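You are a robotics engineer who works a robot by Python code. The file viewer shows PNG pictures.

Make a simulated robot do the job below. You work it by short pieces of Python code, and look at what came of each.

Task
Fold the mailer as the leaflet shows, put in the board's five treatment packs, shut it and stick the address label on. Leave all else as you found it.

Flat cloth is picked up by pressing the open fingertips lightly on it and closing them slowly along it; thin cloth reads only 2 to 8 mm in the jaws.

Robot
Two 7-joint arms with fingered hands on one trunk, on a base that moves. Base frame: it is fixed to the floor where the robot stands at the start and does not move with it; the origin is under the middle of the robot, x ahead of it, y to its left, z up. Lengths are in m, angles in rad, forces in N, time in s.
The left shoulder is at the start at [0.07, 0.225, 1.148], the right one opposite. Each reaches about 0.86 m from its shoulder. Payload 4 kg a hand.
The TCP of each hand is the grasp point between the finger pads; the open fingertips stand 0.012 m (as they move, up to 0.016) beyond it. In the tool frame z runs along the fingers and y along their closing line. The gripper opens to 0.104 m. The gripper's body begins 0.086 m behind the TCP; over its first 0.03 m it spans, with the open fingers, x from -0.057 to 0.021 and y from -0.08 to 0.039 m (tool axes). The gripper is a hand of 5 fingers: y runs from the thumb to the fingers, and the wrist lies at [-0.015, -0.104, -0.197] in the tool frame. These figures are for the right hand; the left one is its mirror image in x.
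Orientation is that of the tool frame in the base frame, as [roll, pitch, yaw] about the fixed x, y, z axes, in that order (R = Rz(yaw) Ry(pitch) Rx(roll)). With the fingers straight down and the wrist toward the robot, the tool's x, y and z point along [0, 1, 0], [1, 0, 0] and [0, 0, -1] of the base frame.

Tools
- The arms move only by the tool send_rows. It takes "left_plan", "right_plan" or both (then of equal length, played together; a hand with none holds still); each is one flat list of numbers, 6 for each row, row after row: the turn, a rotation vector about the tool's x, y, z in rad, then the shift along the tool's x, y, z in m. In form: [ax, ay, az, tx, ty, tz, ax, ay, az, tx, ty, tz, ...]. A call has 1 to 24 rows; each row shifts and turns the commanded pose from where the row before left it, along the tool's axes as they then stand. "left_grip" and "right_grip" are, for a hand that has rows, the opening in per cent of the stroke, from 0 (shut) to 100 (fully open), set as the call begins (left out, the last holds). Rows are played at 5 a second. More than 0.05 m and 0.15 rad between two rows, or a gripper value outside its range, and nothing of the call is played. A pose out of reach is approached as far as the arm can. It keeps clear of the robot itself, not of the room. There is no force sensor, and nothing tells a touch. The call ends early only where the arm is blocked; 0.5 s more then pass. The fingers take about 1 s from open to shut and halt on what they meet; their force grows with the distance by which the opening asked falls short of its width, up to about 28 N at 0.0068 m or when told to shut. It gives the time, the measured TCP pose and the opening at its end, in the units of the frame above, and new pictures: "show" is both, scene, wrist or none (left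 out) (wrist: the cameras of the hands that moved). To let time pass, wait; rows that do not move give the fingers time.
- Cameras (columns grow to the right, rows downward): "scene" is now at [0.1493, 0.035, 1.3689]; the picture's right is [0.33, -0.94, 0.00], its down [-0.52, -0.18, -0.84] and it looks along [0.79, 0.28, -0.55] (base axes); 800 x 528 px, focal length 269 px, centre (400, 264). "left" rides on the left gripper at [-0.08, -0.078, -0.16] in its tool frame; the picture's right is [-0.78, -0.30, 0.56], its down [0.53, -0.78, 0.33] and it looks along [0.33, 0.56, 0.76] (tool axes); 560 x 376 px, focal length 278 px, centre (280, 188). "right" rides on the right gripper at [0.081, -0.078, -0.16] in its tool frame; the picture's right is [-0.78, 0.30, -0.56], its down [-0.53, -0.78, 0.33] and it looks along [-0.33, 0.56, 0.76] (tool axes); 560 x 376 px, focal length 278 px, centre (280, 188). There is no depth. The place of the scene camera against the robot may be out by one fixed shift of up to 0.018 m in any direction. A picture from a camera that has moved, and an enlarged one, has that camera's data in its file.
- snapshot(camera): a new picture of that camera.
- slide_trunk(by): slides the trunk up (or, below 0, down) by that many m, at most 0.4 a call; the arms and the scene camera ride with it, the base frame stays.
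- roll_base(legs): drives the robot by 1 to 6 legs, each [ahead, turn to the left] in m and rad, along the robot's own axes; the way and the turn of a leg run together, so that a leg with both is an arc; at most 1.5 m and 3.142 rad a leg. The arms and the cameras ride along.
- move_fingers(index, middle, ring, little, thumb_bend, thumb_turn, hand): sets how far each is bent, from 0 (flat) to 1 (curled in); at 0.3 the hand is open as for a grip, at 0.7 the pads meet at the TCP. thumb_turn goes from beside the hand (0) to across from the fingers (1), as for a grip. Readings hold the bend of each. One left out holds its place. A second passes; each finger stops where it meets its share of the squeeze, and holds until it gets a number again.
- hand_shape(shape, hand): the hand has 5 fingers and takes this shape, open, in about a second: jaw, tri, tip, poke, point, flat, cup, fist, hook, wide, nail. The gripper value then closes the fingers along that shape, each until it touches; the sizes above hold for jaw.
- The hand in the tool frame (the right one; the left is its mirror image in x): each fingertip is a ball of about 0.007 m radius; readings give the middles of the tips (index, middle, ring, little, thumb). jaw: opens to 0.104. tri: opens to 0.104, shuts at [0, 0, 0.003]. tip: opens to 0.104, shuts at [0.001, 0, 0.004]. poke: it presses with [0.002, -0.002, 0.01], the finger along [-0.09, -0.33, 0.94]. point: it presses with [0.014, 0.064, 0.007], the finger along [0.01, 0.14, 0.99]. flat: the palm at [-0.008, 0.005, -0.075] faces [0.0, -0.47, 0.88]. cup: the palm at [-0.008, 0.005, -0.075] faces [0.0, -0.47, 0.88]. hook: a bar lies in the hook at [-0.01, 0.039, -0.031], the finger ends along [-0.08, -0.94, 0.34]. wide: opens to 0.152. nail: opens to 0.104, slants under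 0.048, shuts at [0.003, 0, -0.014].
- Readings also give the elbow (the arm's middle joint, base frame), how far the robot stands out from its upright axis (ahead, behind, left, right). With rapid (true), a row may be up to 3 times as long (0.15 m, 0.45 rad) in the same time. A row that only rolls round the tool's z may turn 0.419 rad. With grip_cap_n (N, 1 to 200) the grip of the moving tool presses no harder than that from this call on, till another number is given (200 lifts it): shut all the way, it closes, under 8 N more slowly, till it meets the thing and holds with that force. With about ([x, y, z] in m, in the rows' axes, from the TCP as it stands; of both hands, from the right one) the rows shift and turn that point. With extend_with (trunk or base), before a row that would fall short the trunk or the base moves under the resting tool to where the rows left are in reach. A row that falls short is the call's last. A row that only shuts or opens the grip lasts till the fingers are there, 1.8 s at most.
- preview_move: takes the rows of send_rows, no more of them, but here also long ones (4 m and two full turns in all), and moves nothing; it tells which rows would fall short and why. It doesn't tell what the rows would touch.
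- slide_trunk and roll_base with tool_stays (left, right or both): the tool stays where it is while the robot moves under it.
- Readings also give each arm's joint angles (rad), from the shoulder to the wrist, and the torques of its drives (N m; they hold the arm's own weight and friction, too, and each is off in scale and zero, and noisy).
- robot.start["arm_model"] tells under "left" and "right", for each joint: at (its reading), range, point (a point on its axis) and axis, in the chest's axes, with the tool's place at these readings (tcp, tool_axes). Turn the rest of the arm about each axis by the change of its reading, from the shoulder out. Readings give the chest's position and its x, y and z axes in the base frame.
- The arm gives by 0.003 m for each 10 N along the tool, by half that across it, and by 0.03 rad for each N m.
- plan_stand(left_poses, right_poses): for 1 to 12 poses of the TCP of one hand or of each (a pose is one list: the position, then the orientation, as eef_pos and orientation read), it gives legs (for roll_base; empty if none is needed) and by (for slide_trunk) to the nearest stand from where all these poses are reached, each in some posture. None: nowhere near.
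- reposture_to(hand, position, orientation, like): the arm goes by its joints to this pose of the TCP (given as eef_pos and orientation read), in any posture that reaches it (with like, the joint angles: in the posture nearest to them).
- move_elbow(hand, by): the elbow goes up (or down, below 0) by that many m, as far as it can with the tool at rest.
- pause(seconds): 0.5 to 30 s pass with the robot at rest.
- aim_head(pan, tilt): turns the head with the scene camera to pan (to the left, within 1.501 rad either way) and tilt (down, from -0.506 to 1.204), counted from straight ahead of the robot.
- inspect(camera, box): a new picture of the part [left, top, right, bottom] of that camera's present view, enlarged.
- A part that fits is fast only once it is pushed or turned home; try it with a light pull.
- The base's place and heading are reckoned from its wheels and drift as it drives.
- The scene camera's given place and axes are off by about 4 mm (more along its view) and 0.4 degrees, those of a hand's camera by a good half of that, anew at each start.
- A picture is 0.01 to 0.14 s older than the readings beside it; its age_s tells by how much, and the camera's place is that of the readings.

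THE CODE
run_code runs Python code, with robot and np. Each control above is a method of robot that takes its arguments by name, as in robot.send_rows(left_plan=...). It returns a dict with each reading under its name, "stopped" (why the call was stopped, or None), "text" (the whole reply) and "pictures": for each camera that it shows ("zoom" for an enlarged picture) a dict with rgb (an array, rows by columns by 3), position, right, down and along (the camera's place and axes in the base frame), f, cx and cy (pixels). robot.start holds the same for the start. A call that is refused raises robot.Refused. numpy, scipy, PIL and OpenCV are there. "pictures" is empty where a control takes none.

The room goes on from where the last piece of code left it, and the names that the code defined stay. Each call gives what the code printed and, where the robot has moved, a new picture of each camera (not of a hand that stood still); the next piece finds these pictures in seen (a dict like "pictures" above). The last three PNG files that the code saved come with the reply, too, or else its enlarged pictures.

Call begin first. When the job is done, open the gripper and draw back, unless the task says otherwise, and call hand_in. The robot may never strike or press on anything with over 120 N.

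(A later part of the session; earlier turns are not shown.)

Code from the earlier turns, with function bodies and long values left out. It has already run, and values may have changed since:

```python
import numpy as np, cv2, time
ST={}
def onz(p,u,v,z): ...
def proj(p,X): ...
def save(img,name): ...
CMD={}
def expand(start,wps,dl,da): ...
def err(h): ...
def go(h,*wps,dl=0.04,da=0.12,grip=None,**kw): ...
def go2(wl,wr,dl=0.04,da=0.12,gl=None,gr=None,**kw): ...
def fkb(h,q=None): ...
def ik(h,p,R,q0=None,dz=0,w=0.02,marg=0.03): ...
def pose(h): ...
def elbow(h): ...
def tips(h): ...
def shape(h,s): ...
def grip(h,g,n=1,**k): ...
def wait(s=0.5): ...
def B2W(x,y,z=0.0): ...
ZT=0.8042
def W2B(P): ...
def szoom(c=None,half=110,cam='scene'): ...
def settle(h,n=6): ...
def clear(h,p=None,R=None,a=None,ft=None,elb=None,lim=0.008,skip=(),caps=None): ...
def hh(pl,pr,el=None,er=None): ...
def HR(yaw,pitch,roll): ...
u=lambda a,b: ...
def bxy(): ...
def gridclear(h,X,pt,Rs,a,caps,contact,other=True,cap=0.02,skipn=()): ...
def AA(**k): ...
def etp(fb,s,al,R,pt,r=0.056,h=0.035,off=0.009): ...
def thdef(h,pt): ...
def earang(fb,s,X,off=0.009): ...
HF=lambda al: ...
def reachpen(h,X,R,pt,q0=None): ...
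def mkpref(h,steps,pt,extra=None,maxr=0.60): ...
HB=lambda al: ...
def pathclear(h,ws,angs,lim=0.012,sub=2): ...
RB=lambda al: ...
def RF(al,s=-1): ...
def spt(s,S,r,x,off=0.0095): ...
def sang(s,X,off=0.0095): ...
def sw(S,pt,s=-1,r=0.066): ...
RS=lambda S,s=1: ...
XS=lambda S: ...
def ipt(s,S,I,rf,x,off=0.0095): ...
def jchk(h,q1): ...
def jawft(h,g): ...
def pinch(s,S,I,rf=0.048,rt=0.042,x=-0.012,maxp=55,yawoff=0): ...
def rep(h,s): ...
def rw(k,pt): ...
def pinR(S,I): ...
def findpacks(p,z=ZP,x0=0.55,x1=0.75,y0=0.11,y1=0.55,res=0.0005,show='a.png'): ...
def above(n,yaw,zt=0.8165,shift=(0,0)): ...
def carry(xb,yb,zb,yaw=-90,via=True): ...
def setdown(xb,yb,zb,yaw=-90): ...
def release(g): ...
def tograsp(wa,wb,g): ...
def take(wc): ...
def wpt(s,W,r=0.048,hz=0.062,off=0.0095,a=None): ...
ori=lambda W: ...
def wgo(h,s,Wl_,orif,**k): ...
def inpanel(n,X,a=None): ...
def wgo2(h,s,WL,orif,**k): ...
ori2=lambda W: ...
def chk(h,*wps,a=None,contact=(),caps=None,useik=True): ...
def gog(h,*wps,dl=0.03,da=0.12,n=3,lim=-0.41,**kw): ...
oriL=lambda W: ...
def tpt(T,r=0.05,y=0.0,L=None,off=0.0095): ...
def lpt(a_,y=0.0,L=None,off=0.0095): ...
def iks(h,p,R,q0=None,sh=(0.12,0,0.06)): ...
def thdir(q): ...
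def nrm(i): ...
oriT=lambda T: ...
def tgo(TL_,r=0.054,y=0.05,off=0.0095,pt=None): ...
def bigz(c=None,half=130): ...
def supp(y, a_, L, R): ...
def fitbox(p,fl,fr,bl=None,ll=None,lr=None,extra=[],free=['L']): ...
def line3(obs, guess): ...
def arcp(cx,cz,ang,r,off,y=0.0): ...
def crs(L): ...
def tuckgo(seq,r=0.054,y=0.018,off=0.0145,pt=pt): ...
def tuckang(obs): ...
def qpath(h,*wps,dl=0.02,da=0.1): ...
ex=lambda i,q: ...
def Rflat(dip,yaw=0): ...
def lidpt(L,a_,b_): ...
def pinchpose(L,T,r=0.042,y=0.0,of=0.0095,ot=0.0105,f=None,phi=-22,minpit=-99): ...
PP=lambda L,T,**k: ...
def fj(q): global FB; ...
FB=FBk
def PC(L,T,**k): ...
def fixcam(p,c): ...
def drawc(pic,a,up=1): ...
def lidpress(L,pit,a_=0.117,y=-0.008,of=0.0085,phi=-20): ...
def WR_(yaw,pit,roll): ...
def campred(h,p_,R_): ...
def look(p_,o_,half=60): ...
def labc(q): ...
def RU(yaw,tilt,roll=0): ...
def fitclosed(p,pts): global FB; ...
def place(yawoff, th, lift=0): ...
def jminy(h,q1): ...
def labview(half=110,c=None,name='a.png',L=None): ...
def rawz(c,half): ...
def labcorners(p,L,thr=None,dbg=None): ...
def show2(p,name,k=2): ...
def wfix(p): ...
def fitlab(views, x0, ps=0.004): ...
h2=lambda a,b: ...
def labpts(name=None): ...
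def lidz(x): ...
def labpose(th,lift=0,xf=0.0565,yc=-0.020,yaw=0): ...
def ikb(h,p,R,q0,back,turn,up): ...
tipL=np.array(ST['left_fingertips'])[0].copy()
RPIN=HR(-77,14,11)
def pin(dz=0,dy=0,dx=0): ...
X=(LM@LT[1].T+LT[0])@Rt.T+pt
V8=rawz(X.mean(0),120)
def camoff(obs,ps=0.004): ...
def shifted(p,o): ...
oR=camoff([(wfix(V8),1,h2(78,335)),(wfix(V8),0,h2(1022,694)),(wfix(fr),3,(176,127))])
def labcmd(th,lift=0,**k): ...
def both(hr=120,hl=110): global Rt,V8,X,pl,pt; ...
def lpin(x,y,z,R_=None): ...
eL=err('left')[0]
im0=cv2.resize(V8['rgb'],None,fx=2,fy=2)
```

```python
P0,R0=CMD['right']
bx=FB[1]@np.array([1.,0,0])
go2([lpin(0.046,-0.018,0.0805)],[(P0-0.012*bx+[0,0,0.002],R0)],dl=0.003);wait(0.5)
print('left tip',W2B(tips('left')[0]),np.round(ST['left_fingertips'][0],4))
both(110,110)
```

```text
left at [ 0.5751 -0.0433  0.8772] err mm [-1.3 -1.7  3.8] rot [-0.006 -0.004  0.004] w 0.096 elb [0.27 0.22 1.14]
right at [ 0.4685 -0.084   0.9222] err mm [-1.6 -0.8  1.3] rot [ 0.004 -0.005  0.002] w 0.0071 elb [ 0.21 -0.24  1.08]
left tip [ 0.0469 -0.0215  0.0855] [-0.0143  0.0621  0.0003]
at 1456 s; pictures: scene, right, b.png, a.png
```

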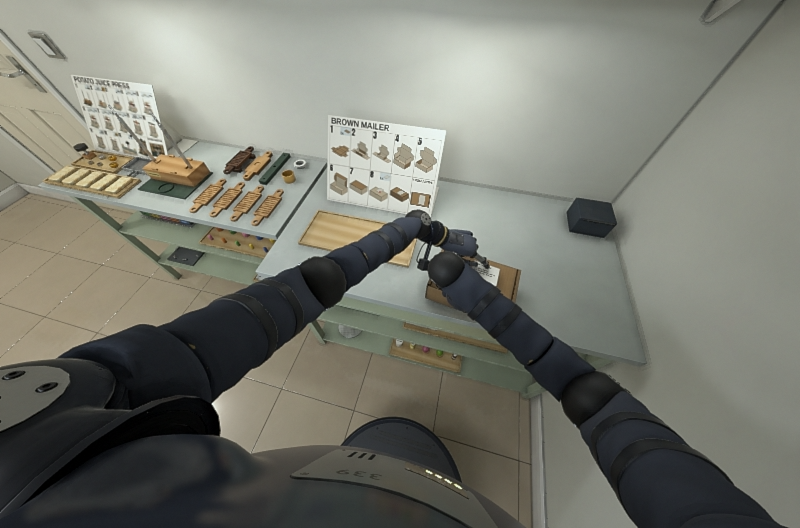

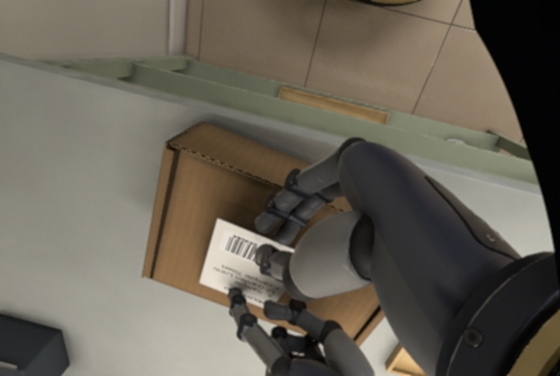

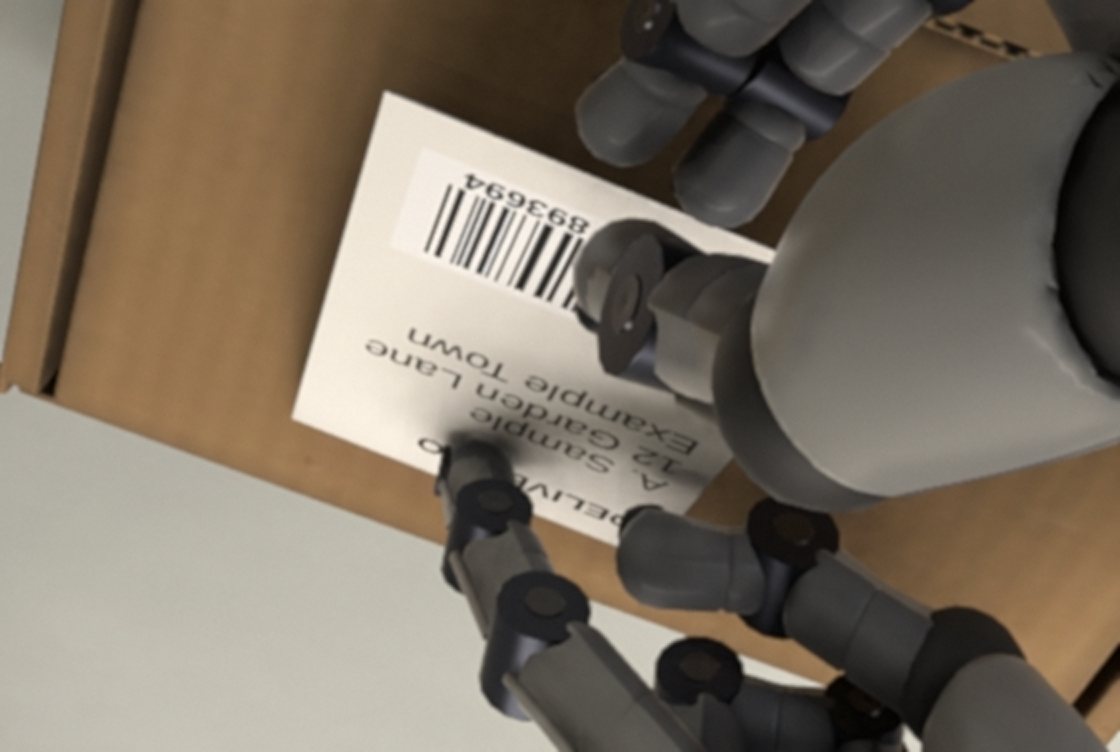

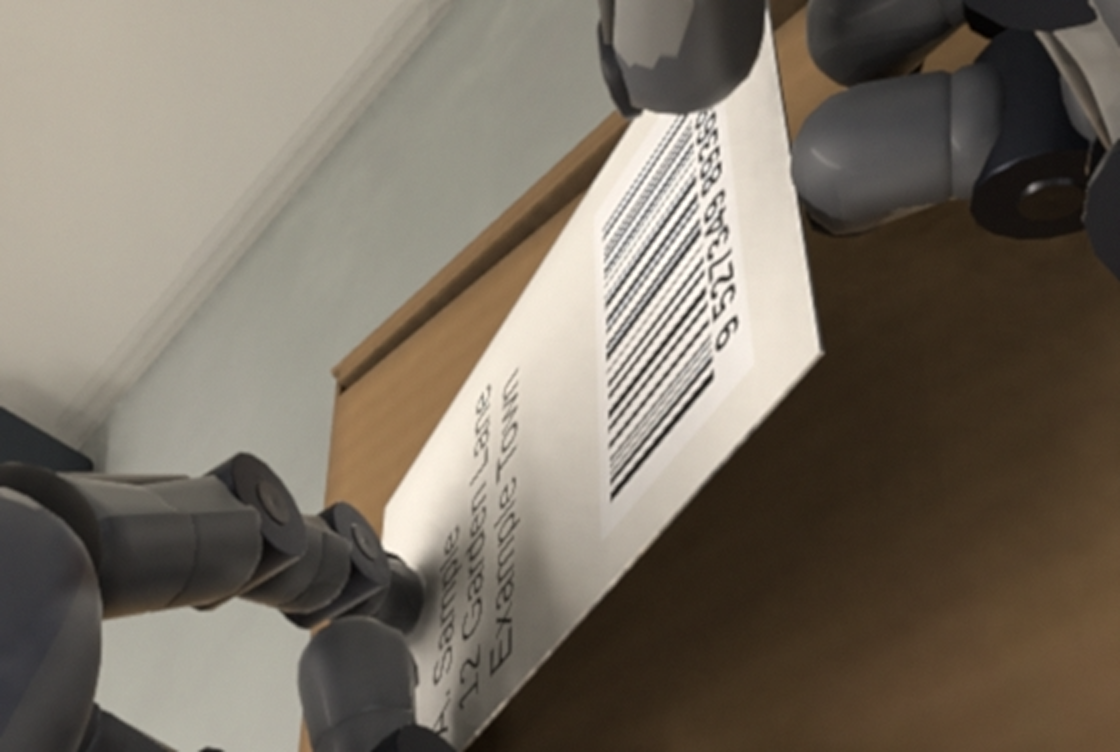

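```python
go2([lpin(0.046,-0.018,0.079),lpin(0.046,-0.018,0.078)],[(P0-0.024*bx+[0,0,0.002],R0),(P0-0.042*bx+[0,0,0.008],R0)],dl=0.003);wait(0.5)
print('left tip',W2B(tips('left')[0]),np.round(ST['left_fingertips'][0],4))
V8=rawz(B2W(0,-0.02,0.078),120);show2(V8,'b.png')
pl=szoom(B2W(0,-0.02,0.078),half=120,cam='left');show2(pl,'a.png')
```

```text
left at [ 0.575  -0.0438  0.8738] err mm [-1.4 -2.2  2.9] rot [-0.    -0.005  0.004] w 0.0 elb [0.27 0.22 1.14]
right at [ 0.438  -0.0801  0.9276] err mm [-2.3 -1.1  0.7] rot [ 0.004 -0.003  0.001] w 0.0091 elb [ 0.2  -0.25  1.07]
left tip [ 0.0472 -0.0236  0.0832] [-0.014   0.0639 -0.0007]
at 1459 s; pictures: scene, right, left, b.png, a.png
```

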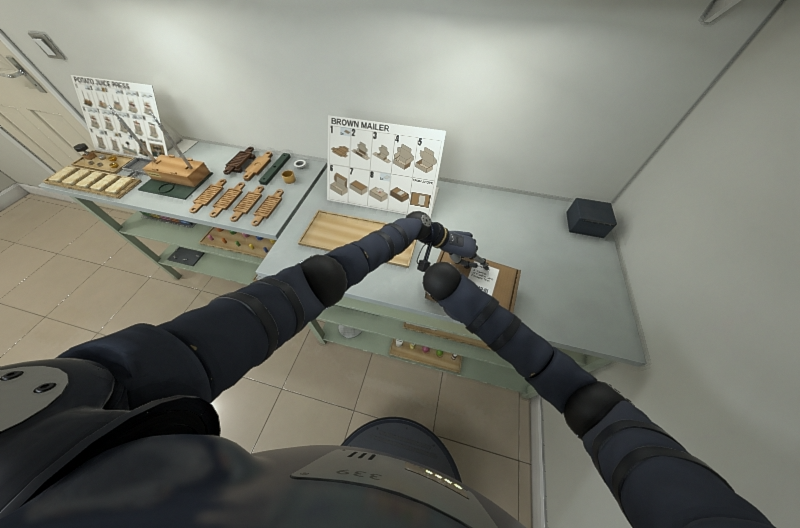

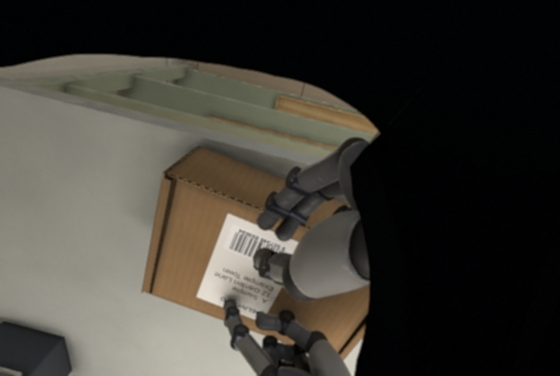

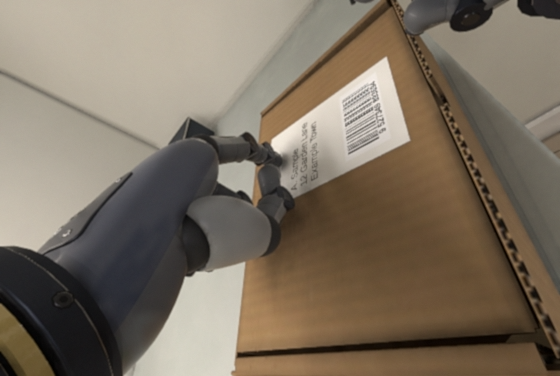

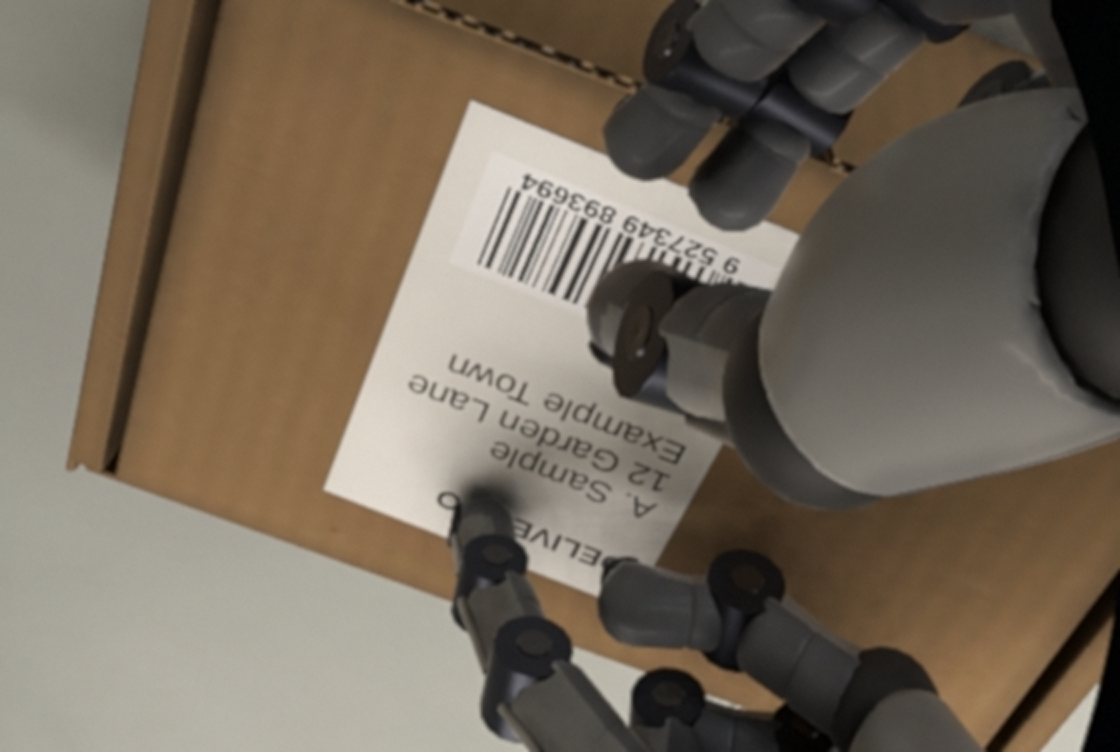

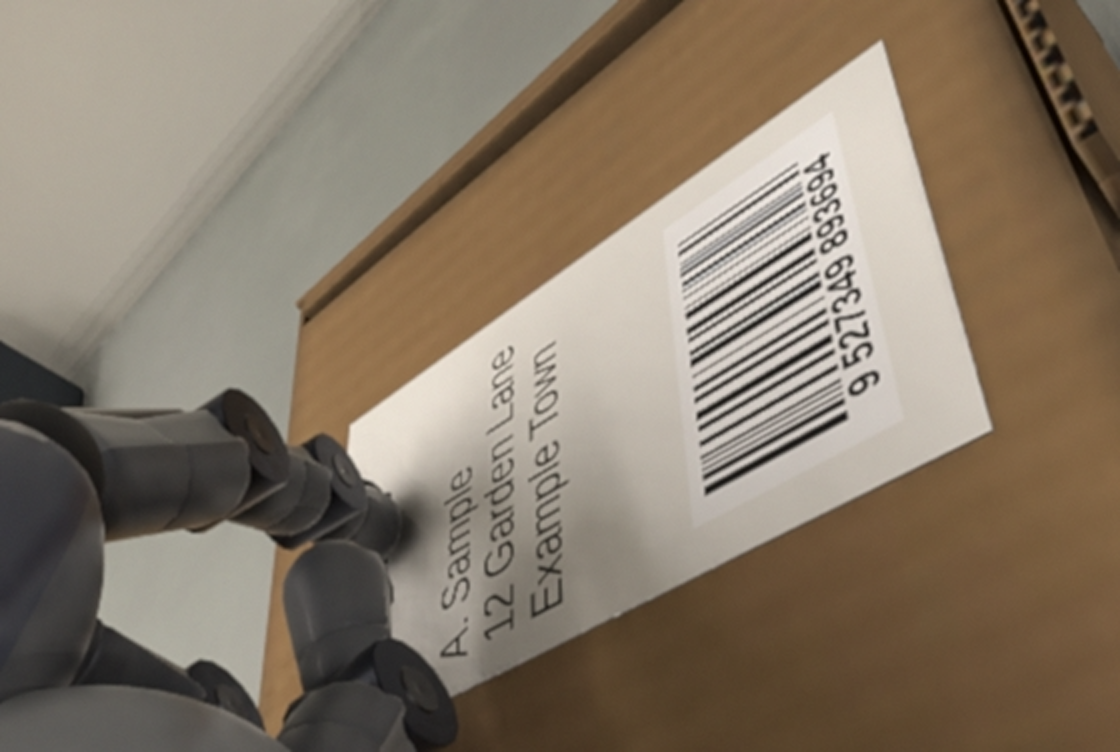

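```python
print(ST['right_joint angles'])
ws=[(np.array([0.45,-0.13,0.955]),RU(-26,22)),(np.array([0.50,-0.22,0.985]),RU(-26,12)),(np.array([0.58,-0.30,1.02]),RU(-22,4))]
print(np.round(qpath('right',*ws)[::3],2))
q=ST['right_joint angles'];mn=[]
for P_,R_ in expand(CMD['right'],ws,0.02,0.1):
    q,e1,e2,pts=ik('right',P_,R_,q);mn.append(hh(pose('left'),(P_,R_),elbow('left'),pts[3])[0])
print(mn)
if chk('right',*ws)>0.008 and min(mn)>20: gog('right',*ws,dl=0.02,da=0.06);wait(0.5)
p=bigz(B2W(0,0,0.06),half=75)
```

```text
[0.595, 0.204, -1.08, 1.639, 0.157, -1.869, -1.716]
[[ 0.58  0.27 -1.06  1.71  0.15 -1.83 -1.72 -0.27  0.  ]
 [ 0.55  0.45 -1.01  1.87  0.13 -1.71 -1.72 -0.33  0.  ]
 [ 0.56  0.55 -0.98  1.88  0.12 -1.62 -1.75 -0.36  0.  ]
 [ 0.58  0.64 -0.96  1.85  0.11 -1.51 -1.79 -0.38  0.  ]
 [ 0.62  0.71 -0.93  1.77  0.13 -1.36 -1.86 -0.4   0.  ]]
[72, 86, 96, 94, 95, 98, 103, 105, 108, 110, 115, 121, 126, 134, 144]
chk right min clear 25.8 mm mid2/F step 0 / 24 ik 0.000 elb y -0.41 z 1.07 q [ 0.66  0.74 -0.91  1.7   0.15 -1.25 -1.9 ]
right elbow [ 0.1465 -0.3789  1.0959] [0.485, 0.604, -0.627, 1.712, 0.049, -1.279, -2.112] {}
right at [ 0.579  -0.3003  1.0199] err mm [-1.  -0.3 -0.1] elb [ 0.15 -0.38  1.1 ] [0.485, 0.604, -0.627, 1.712, 0.049, -1.279, -2.112]
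at 1467 s; pictures: scene, right, left, a.png
```

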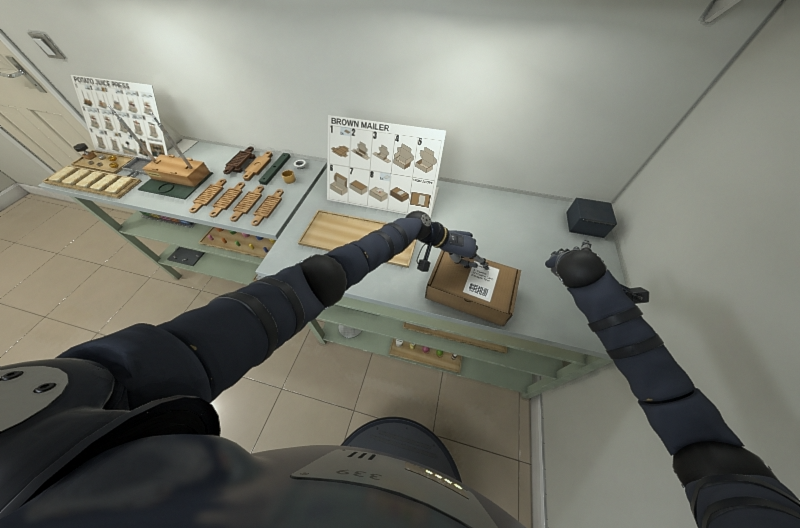

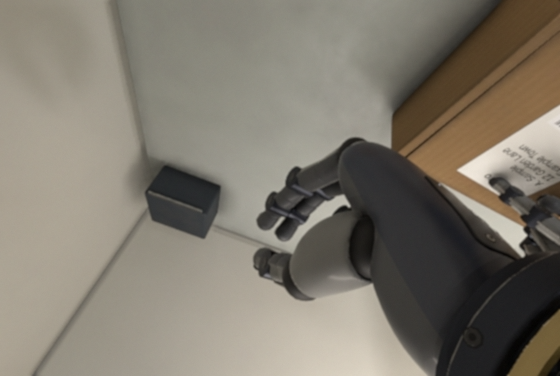

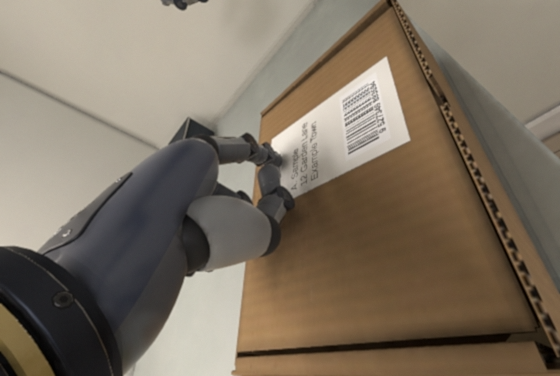

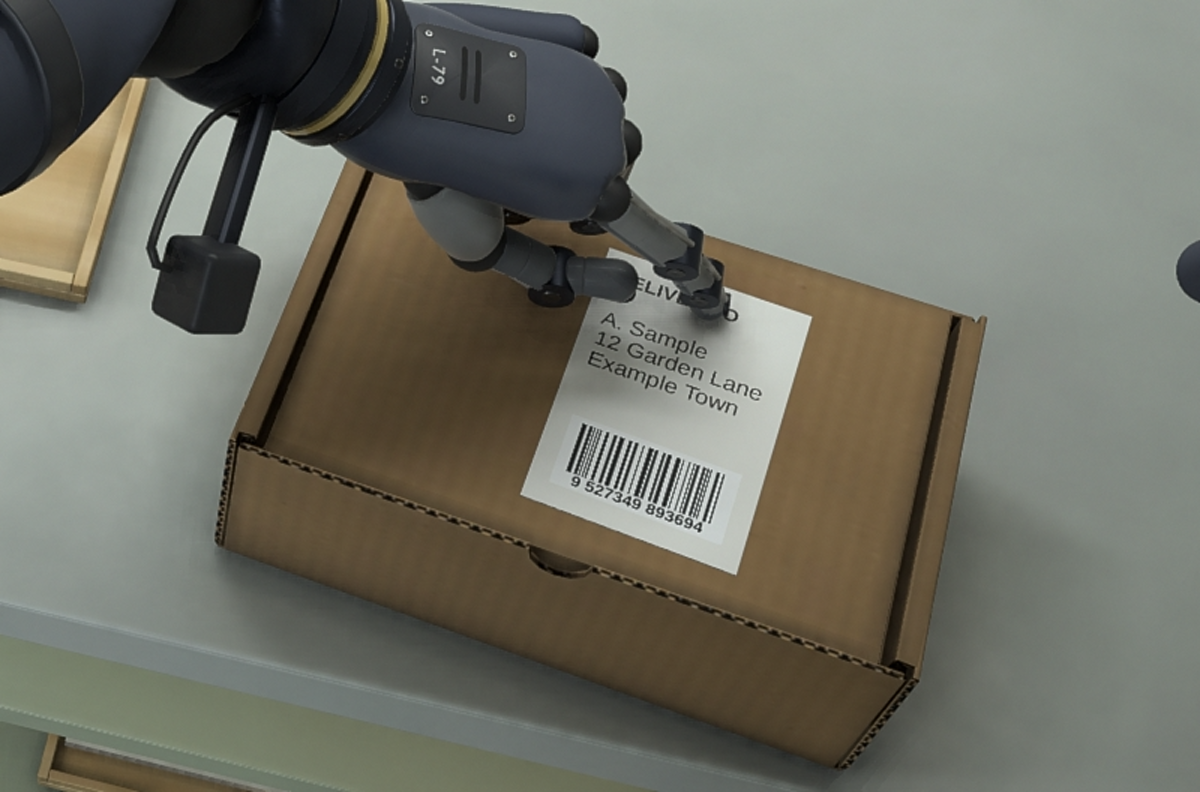

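```python
go('left',lpin(0.046,-0.018,0.095),lpin(0.04,-0.012,0.135),dl=0.008)
shape('left','poke');settle('left');print(np.round(ST['left_fingertips'],4))
tipL=np.array(ST['left_fingertips'])[0].copy()
RPK=HR(-48,15,0)
w=lpin(0.0,-0.02,0.115,RPK)
print(chk('left',w),clear('left',*lpin(0,-0.02,0.078,RPK),lim=0.025))
go('left',w,dl=0.015,da=0.08);wait(0.5)
print([k for k in ST if 'torq' in k])
p=bigz(B2W(0,0,0.06),half=75)
```

```text
left at [ 0.5683 -0.0361  0.93  ] err mm [-3.  -1.4  2.1] rot [ 0.003 -0.005  0.006] w 0.0 elb [0.27 0.27 1.15]
[[-0.0025  0.001   0.0036]
 [ 0.0095 -0.0039 -0.0468]
 [ 0.0248 -0.0071 -0.0549]
 [ 0.0368 -0.0077 -0.0625]
 [-0.0057 -0.0032 -0.0411]]
chk left min clear 31.6 mm idx3/L step 6 / 7 ik 0.000 elb y 0.26 z 1.10 q [ 0.73  0.09 -0.99  1.18  0.84 -0.68 -0.25]
0.031550455433642224 {'idx2/L': 12, 'idx3/L': -5, 'mid2/L': 25, 'th1/L': 20, 'th2/L': 23}
left at [ 0.5227 -0.0953  0.9223] err mm [-1.4 -2.5  3.3] rot [ 0.002 -0.001  0.004] w 0.0 elb [0.25 0.27 1.12]
['left_joint torques', 'right_joint torques']
at 1474 s; pictures: scene, left, a.png
```

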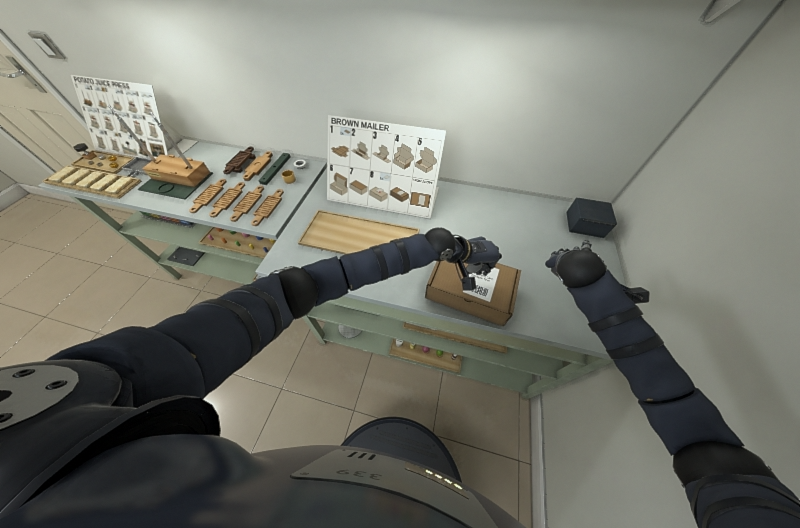

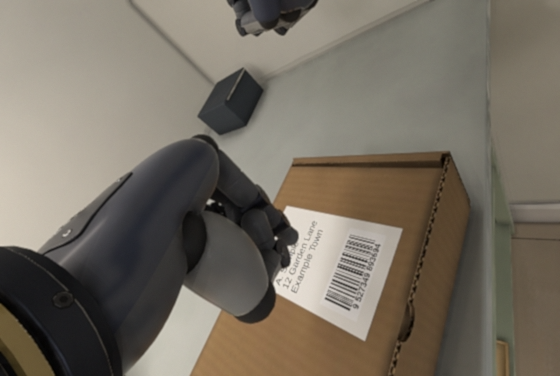

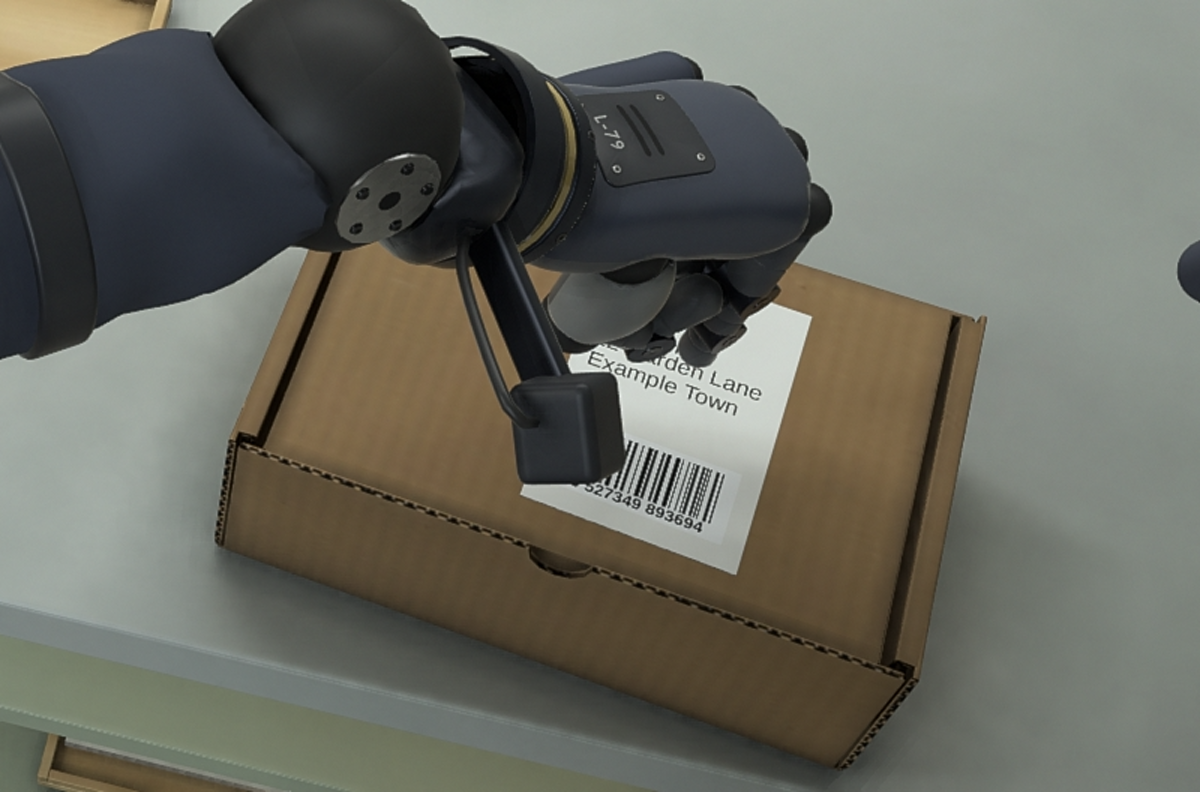

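```python
def Jz(h):
    p,R,pts,axs=fkb(h,np.array(ST[h+'_joint angles']));t=tips(h)[0]
    return np.cross(axs,t-pts)  # 7x3
def tau(h): return np.array(ST[h+'_joint torques'],float)
eL=err('left')[0]
go('left',lpin(0,-0.02,0.094,RPK),dl=0.008,quiet=True);go('left',lpin(0,-0.02,0.088,RPK),dl=0.003,quiet=True);wait(0.5)
t0=tau('left');print(t0,W2B(tips('left')[0]))
for z in (0.085,0.082,0.080,0.078,0.076,0.074):
    go('left',lpin(0,-0.02,z,RPK),dl=0.003,quiet=True);wait(0.5)
    J=Jz('left');dt=tau('left')-t0;Fz=-(J[:,2]@dt)/(J[:,2]@J[:,2])
    print(z,'tip',np.round(W2B(tips('left')[0]),4),'ft',np.round(ST['left_fingertips'][0],4),'err',np.round(err('left')[0]*1000,1),'Fz %.1f'%Fz,np.round(dt,2))
    if Fz>10: break
p=bigz(B2W(0,0,0.06),half=75)
```

```text
[15.96 -1.53  4.43  4.    0.07  0.84 -0.08] [-0.001  -0.0187  0.087 ]
0.085 tip [-0.0003 -0.019   0.0841] ft [-0.0025  0.001   0.0036] err [-1.5 -1.2  2.1] Fz 0.6 [-0.98  0.37  0.21  0.66 -0.01 -0.03  0.06]
0.082 tip [ 0.0003 -0.0173  0.0817] ft [-0.0019  0.0007  0.0031] err [-1.  -0.4  2.3] Fz 1.6 [-1.46  1.1   0.15  0.41 -0.05 -0.18  0.06]
0.08 tip [ 0.0004 -0.0175  0.0815] ft [-0.0019  0.0007  0.0031] err [-0.9 -0.6  4.1] Fz 3.5 [-2.39  0.69 -0.84 -0.55 -0.12 -0.47 -0.01]
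0.078 tip [ 0.0002 -0.0187  0.0824] ft [-0.0027  0.0021  0.0025] err [-1.2 -0.2  6.1] Fz 5.6 [-3.84  1.12 -1.45 -0.82 -0.19 -0.67  0.08]
0.076 tip [ 0.0004 -0.0189  0.0824] ft [-0.0027  0.0021  0.0025] err [-1.  -0.5  8.1] Fz 6.9 [-4.58  1.01 -2.01 -1.46 -0.23 -0.79 -0.04]
0.074 tip [-0.0002 -0.0178  0.0821] ft [-0.0024  0.0009  0.0024] err [-1.1 -0.4 10. ] Fz 10.0 [-6.37  1.87 -2.51 -2.45 -0.44 -1.09 -0.03]
at 1482 s; pictures: scene, left, a.png
```

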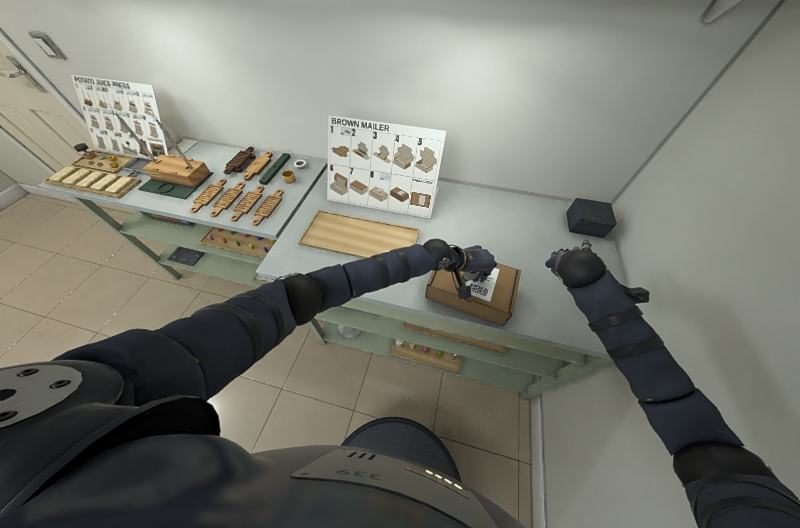

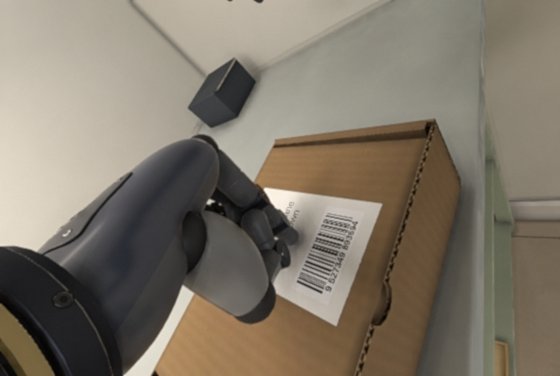

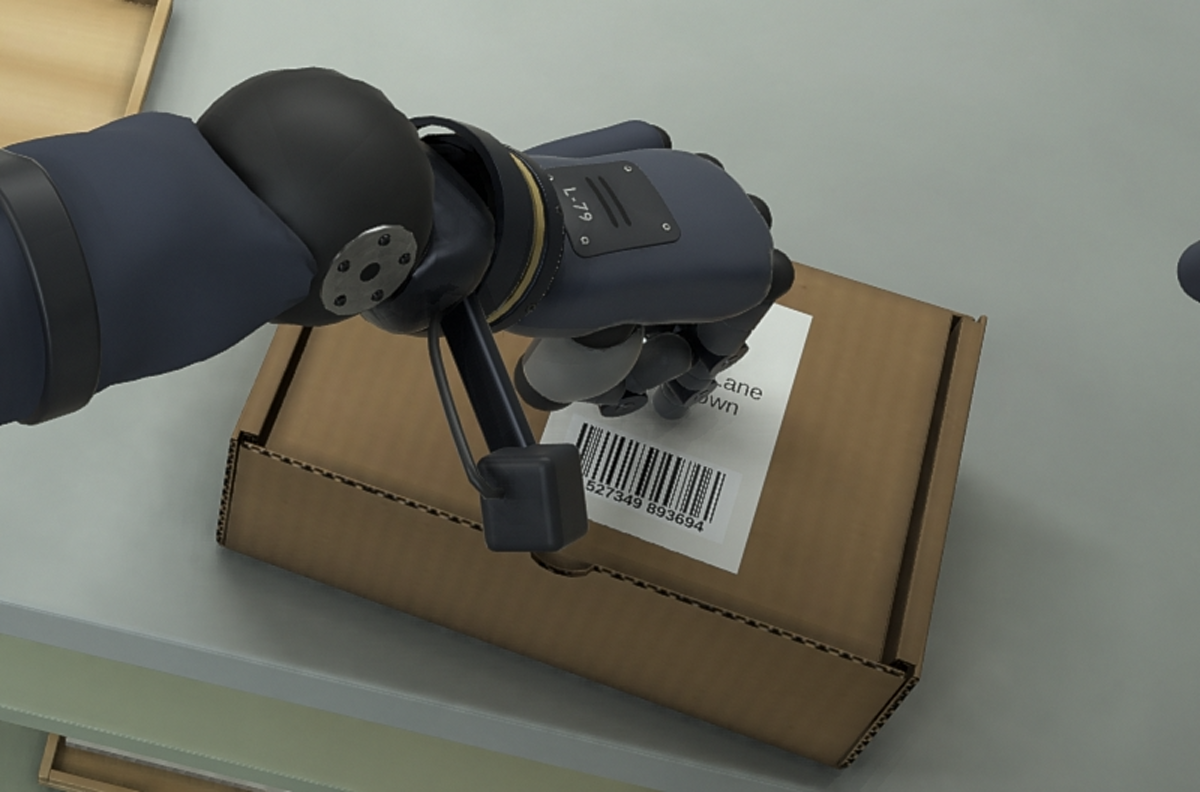

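```python
def pressat(x,y,over=0.0075,hold=1.0):
    zc=lidz(x)+0.007
    go('left',lpin(x,y,zc+0.016,RPK),dl=0.02,quiet=True)
    go('left',lpin(x,y,zc+0.003,RPK),dl=0.005,quiet=True);t0=tau('left')
    go('left',lpin(x,y,zc-over,RPK),dl=0.003,quiet=True);wait(hold)
    J=Jz('left');dt=tau('left')-t0;Fz=-(J[:,2]@dt)/(J[:,2]@J[:,2])
    print((x,y),'tip',np.round(W2B(tips('left')[0]),4),'Fz %.1f'%Fz)
    go('left',lpin(x,y,zc+0.016,RPK),dl=0.006,quiet=True)
go('left',lpin(0,-0.02,0.098,RPK),dl=0.006,quiet=True)
for x,y in [(0,0.003),(0.042,0.003),(0.042,-0.021),(0.042,-0.045),(0,-0.045)]: pressat(x,y)
p=bigz(B2W(0,0,0.06),half=75)
```

```text
(0, 0.003) tip [-0.002   0.0059  0.0814] Fz 6.8
(0.042, 0.003) tip [0.0415 0.0068 0.0825] Fz 7.3
(0.042, -0.021) tip [ 0.0418 -0.0181  0.0809] Fz 7.3
(0.042, -0.045) tip [ 0.0429 -0.0434  0.0853] Fz 8.0
(0, -0.045) tip [ 0.0001 -0.0435  0.0819] Fz 7.5
at 1510 s; pictures: scene, left, a.png
```

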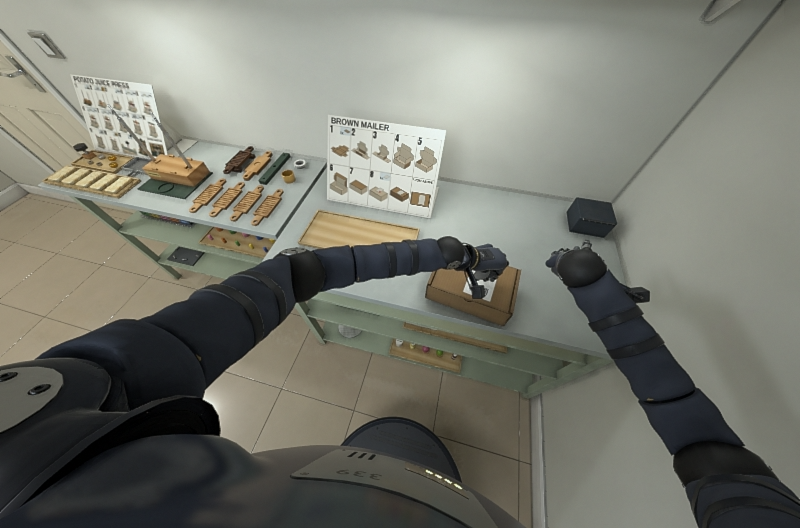

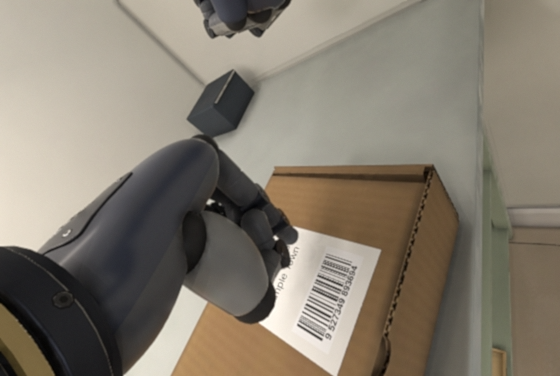

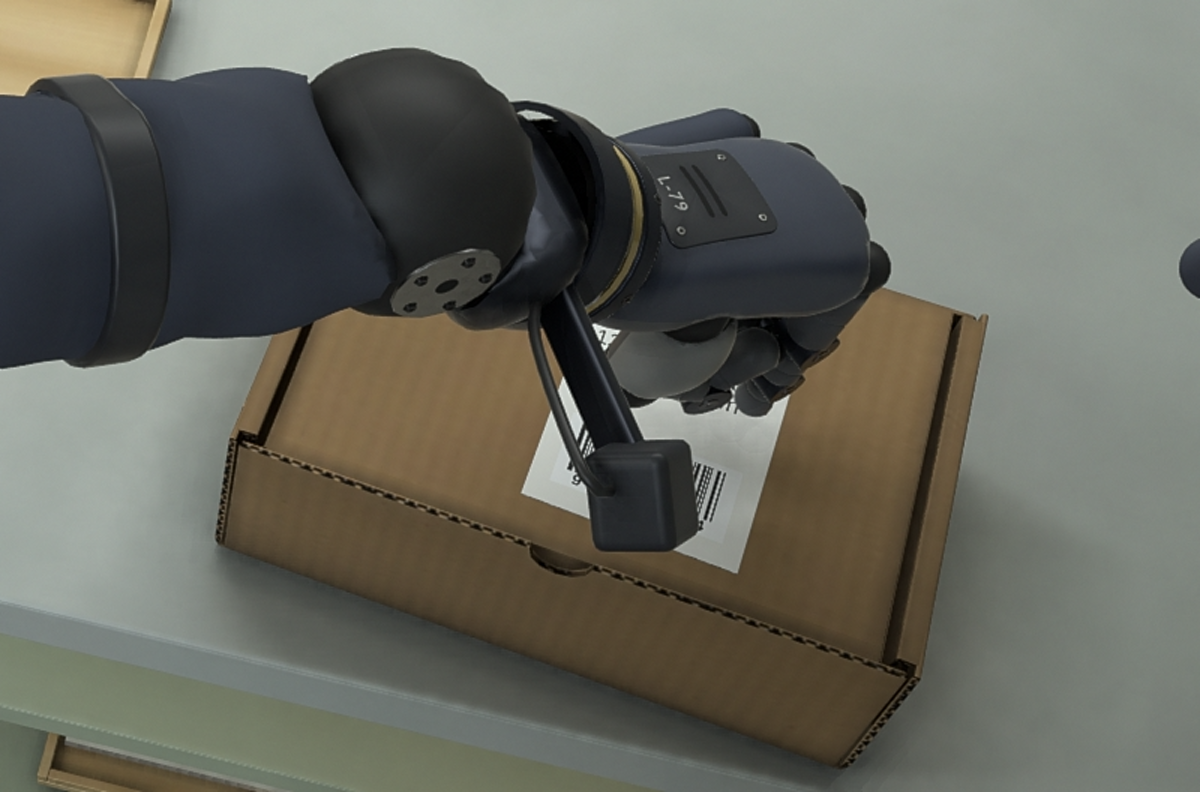

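```python
for x,y in [(-0.042,-0.046),(-0.042,-0.022),(-0.042,0.002)]: pressat(x,y)
pressat(0,-0.021,over=0.011,hold=2.0)
go('left',lpin(0,0.0,0.13,RPK),lpin(0.0,0.14,0.16,RPK),dl=0.02);wait(0.5)
p=bigz(B2W(0,0,0.06),half=70)
```

```text
(-0.042, -0.046) tip [-0.0433 -0.0442  0.0793] Fz 7.9
(-0.042, -0.022) tip [-0.0431 -0.0184  0.0807] Fz 7.4
(-0.042, 0.002) tip [-0.0415  0.0042  0.0793] Fz 7.0
(0, -0.021) tip [-0.0013 -0.0178  0.0806] Fz 9.4
left at [0.5405 0.068  0.968 ] err mm [-5.3  1.5  3.6] rot [ 0.001 -0.002 -0.001] w 0.0 elb [0.26 0.41 1.2 ]
at 1536 s; pictures: scene, left, a.png
```

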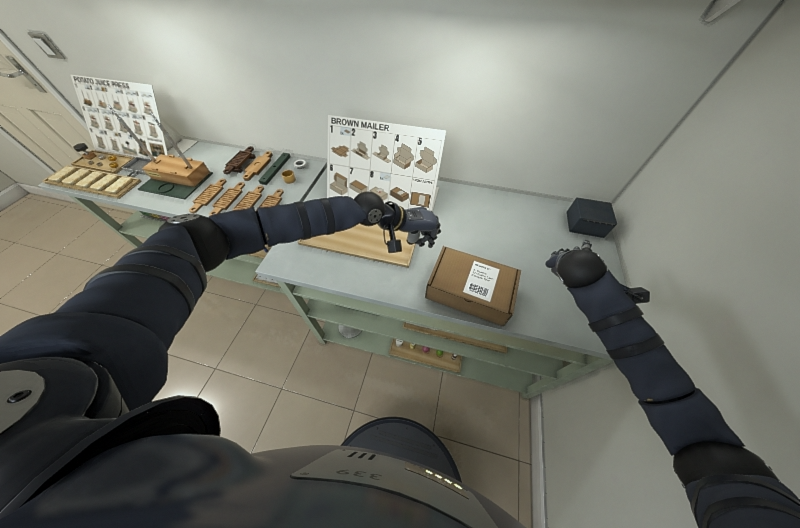

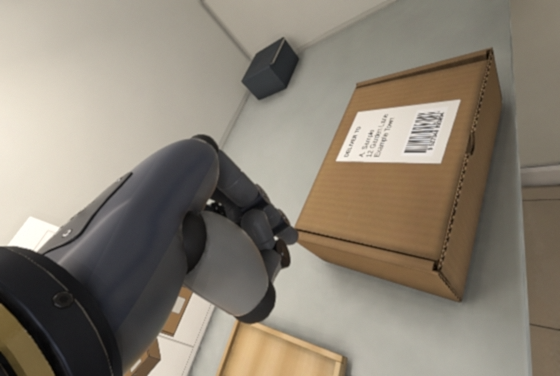

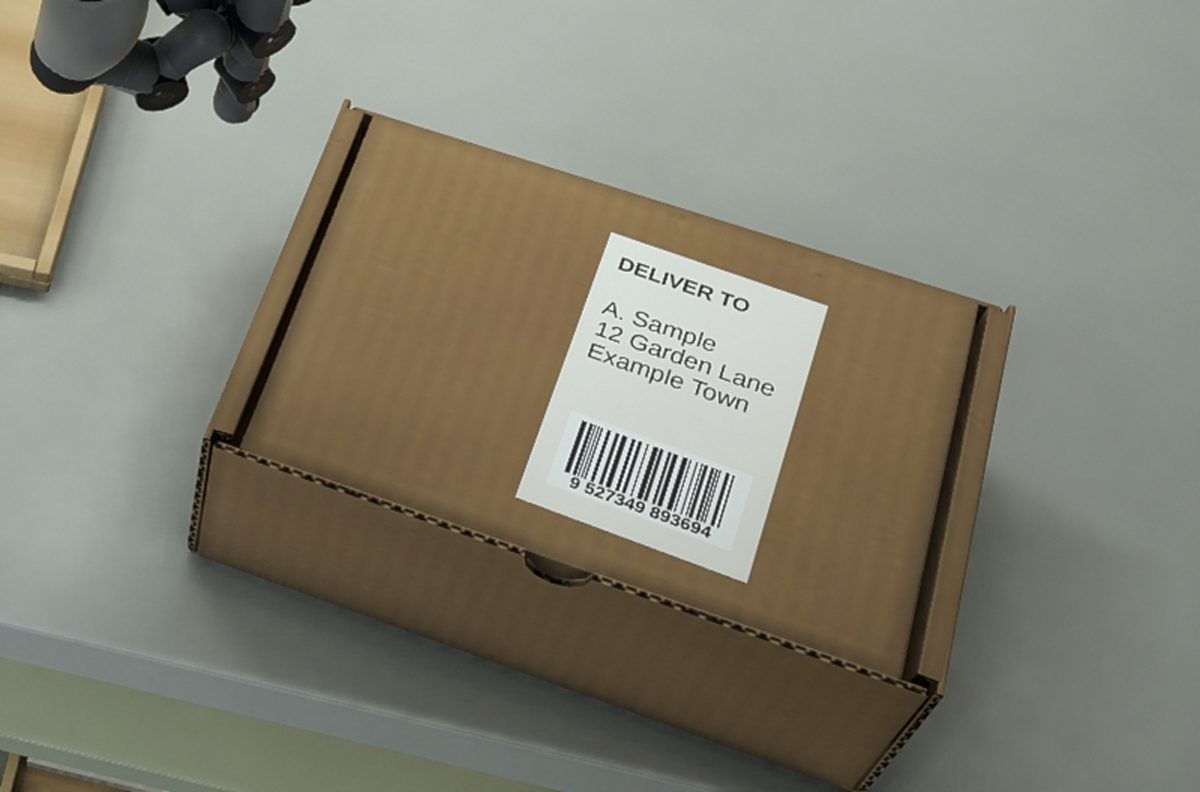

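```python
fitclosed(p,[u(347,99),u(1015,306),u(205,437),u(943,697),u(189,550)])
def labon(p,pts):
    out=[]
    for (a,b),x in zip(pts,(-0.056,-0.056,0.056,0.056)):
        out.append(W2B(onz(p,*u(a,b),ZT+lidz(x))))
    out=np.array(out);print(np.round(out,4),'centre',np.round(out.mean(0),4));return out
L0=labon(p,[(515,497),(747,582),(828,307),(611,233)])
print('front wall top',[np.round(W2B(onz(p,*u(a,b),ZT+0.0755)),4) for a,b in [(214,444),(524,552),(594,576),(928,690)]])
print('front wall bottom',[np.round(W2B(onz(p,*u(a,b),ZT-0.002)),4) for a,b in [(197,552),(500,662),(850,788)]])
zc=lidz(0)+0.007
go('left',lpin(0,0.0,0.13,RPK),lpin(-0.005,-0.021,zc+0.016,RPK),dl=0.025,quiet=True)
go('left',lpin(-0.005,-0.021,zc+0.003,RPK),dl=0.005,quiet=True);t0=tau('left')
go('left',lpin(-0.005,-0.021,zc-0.003,RPK),dl=0.002,quiet=True);wait(0.5);a_=W2B(tips('left')[0])
go('left',lpin(0.009,-0.021,zc-0.003,RPK),dl=0.002,quiet=True);wait(0.5);b_=W2B(tips('left')[0])
J=Jz('left');dt=tau('left')-t0;print('F',np.round(np.linalg.lstsq(J,-dt,rcond=None)[0],1),a_,b_)
go('left',lpin(0.009,-0.021,zc+0.016,RPK),dl=0.005,quiet=True)
go('left',lpin(0,0.0,0.13,RPK),lpin(0.0,0.14,0.16,RPK),dl=0.025);wait(0.5)
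pprev=p;p=bigz(B2W(0,0,0.06),half=70)
```

```text
[ 0.5236 -0.0772 -8.2168  1.0061  1.0016] [ 0.1 -0.3  0.3  0.3  0.2 -0.3 -0.2 -0.6 -0.5  0.8]
[[-0.0567  0.0191  0.0729]
 [-0.0583 -0.0564  0.0729]
 [ 0.0531 -0.0595  0.0776]
 [ 0.0551  0.0158  0.0776]] centre [-0.0017 -0.0202  0.0752]
front wall top [array([-0.0771,  0.1151,  0.0755]), array([-0.0767,  0.0114,  0.0755]), array([-0.0764, -0.0112,  0.0755]), array([-0.0752, -0.1146,  0.0755])]
front wall bottom [array([-0.0753,  0.1151, -0.002 ]), array([-0.0752,  0.0047, -0.002 ]), array([-0.0748, -0.1147, -0.002 ])]
F [-2.2  1.8  2.3] [-0.0069 -0.0191  0.0808] [ 0.0064 -0.0167  0.0816]
left at [0.5438 0.0664 0.971 ] err mm [-2.1 -0.2  6.6] rot [ 0.002  0.    -0.002] w 0.0 elb [0.26 0.42 1.2 ]
at 1547 s; pictures: scene, a.png
```

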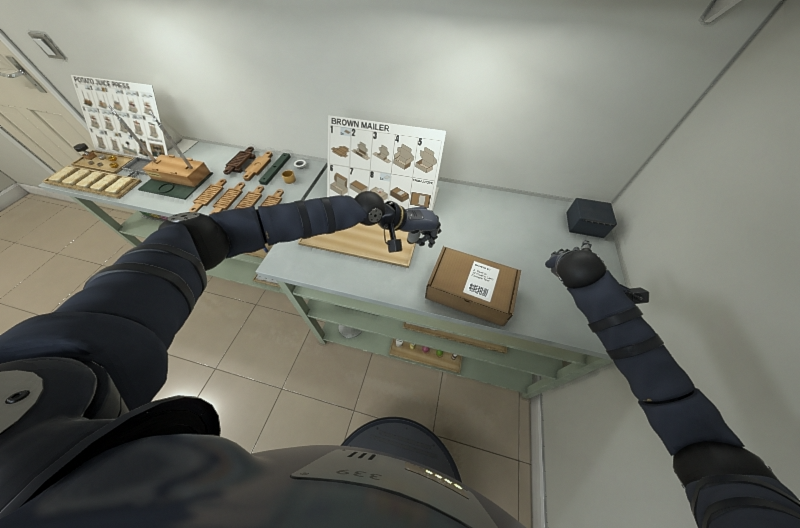

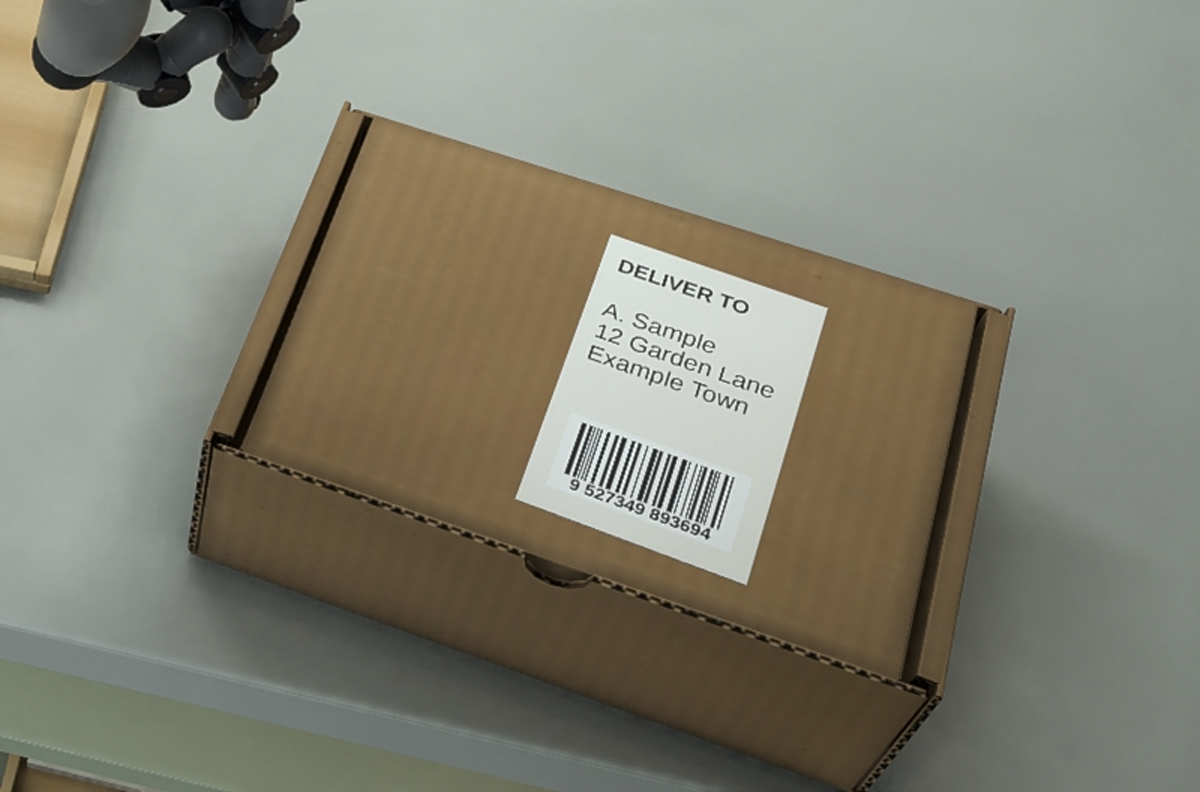

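```python
go('left',lpin(0,0.0,0.13,RPK),lpin(0.0,-0.03,zc+0.016,RPK),dl=0.025,quiet=True)
go('left',lpin(0.0,-0.03,zc+0.003,RPK),dl=0.005,quiet=True);t0=tau('left')
go('left',lpin(0.0,-0.03,zc-0.0055,RPK),dl=0.002,quiet=True);wait(0.5);a_=W2B(tips('left')[0])
J=Jz('left');dt=tau('left')-t0;print('F',np.round(np.linalg.lstsq(J,-dt,rcond=None)[0],1))
go('left',lpin(0.0,-0.014,zc-0.0055,RPK),dl=0.002,quiet=True);wait(0.5);b_=W2B(tips('left')[0])
J=Jz('left');dt=tau('left')-t0;print('F',np.round(np.linalg.lstsq(J,-dt,rcond=None)[0],1),a_,b_)
go('left',lpin(0.0,-0.016,zc+0.016,RPK),dl=0.005,quiet=True)
go('left',lpin(0,0.0,0.13,RPK),lpin(0.0,0.15,0.17,RPK),dl=0.025);wait(0.5)
pprev=p;p=bigz(B2W(0,0,0.06),half=70)
```

```text
F [ 0.9 -0.8  2.4]
F [ 0.6 -1.8  1.9] [-0.001  -0.0261  0.0827] [-0.0024 -0.0101  0.0814]
left at [0.5445 0.0745 0.98  ] err mm [-2.9 -2.   5.6] rot [ 0.002 -0.001 -0.002] w 0.0 elb [0.26 0.42 1.21]
at 1559 s; pictures: scene, left, a.png
```

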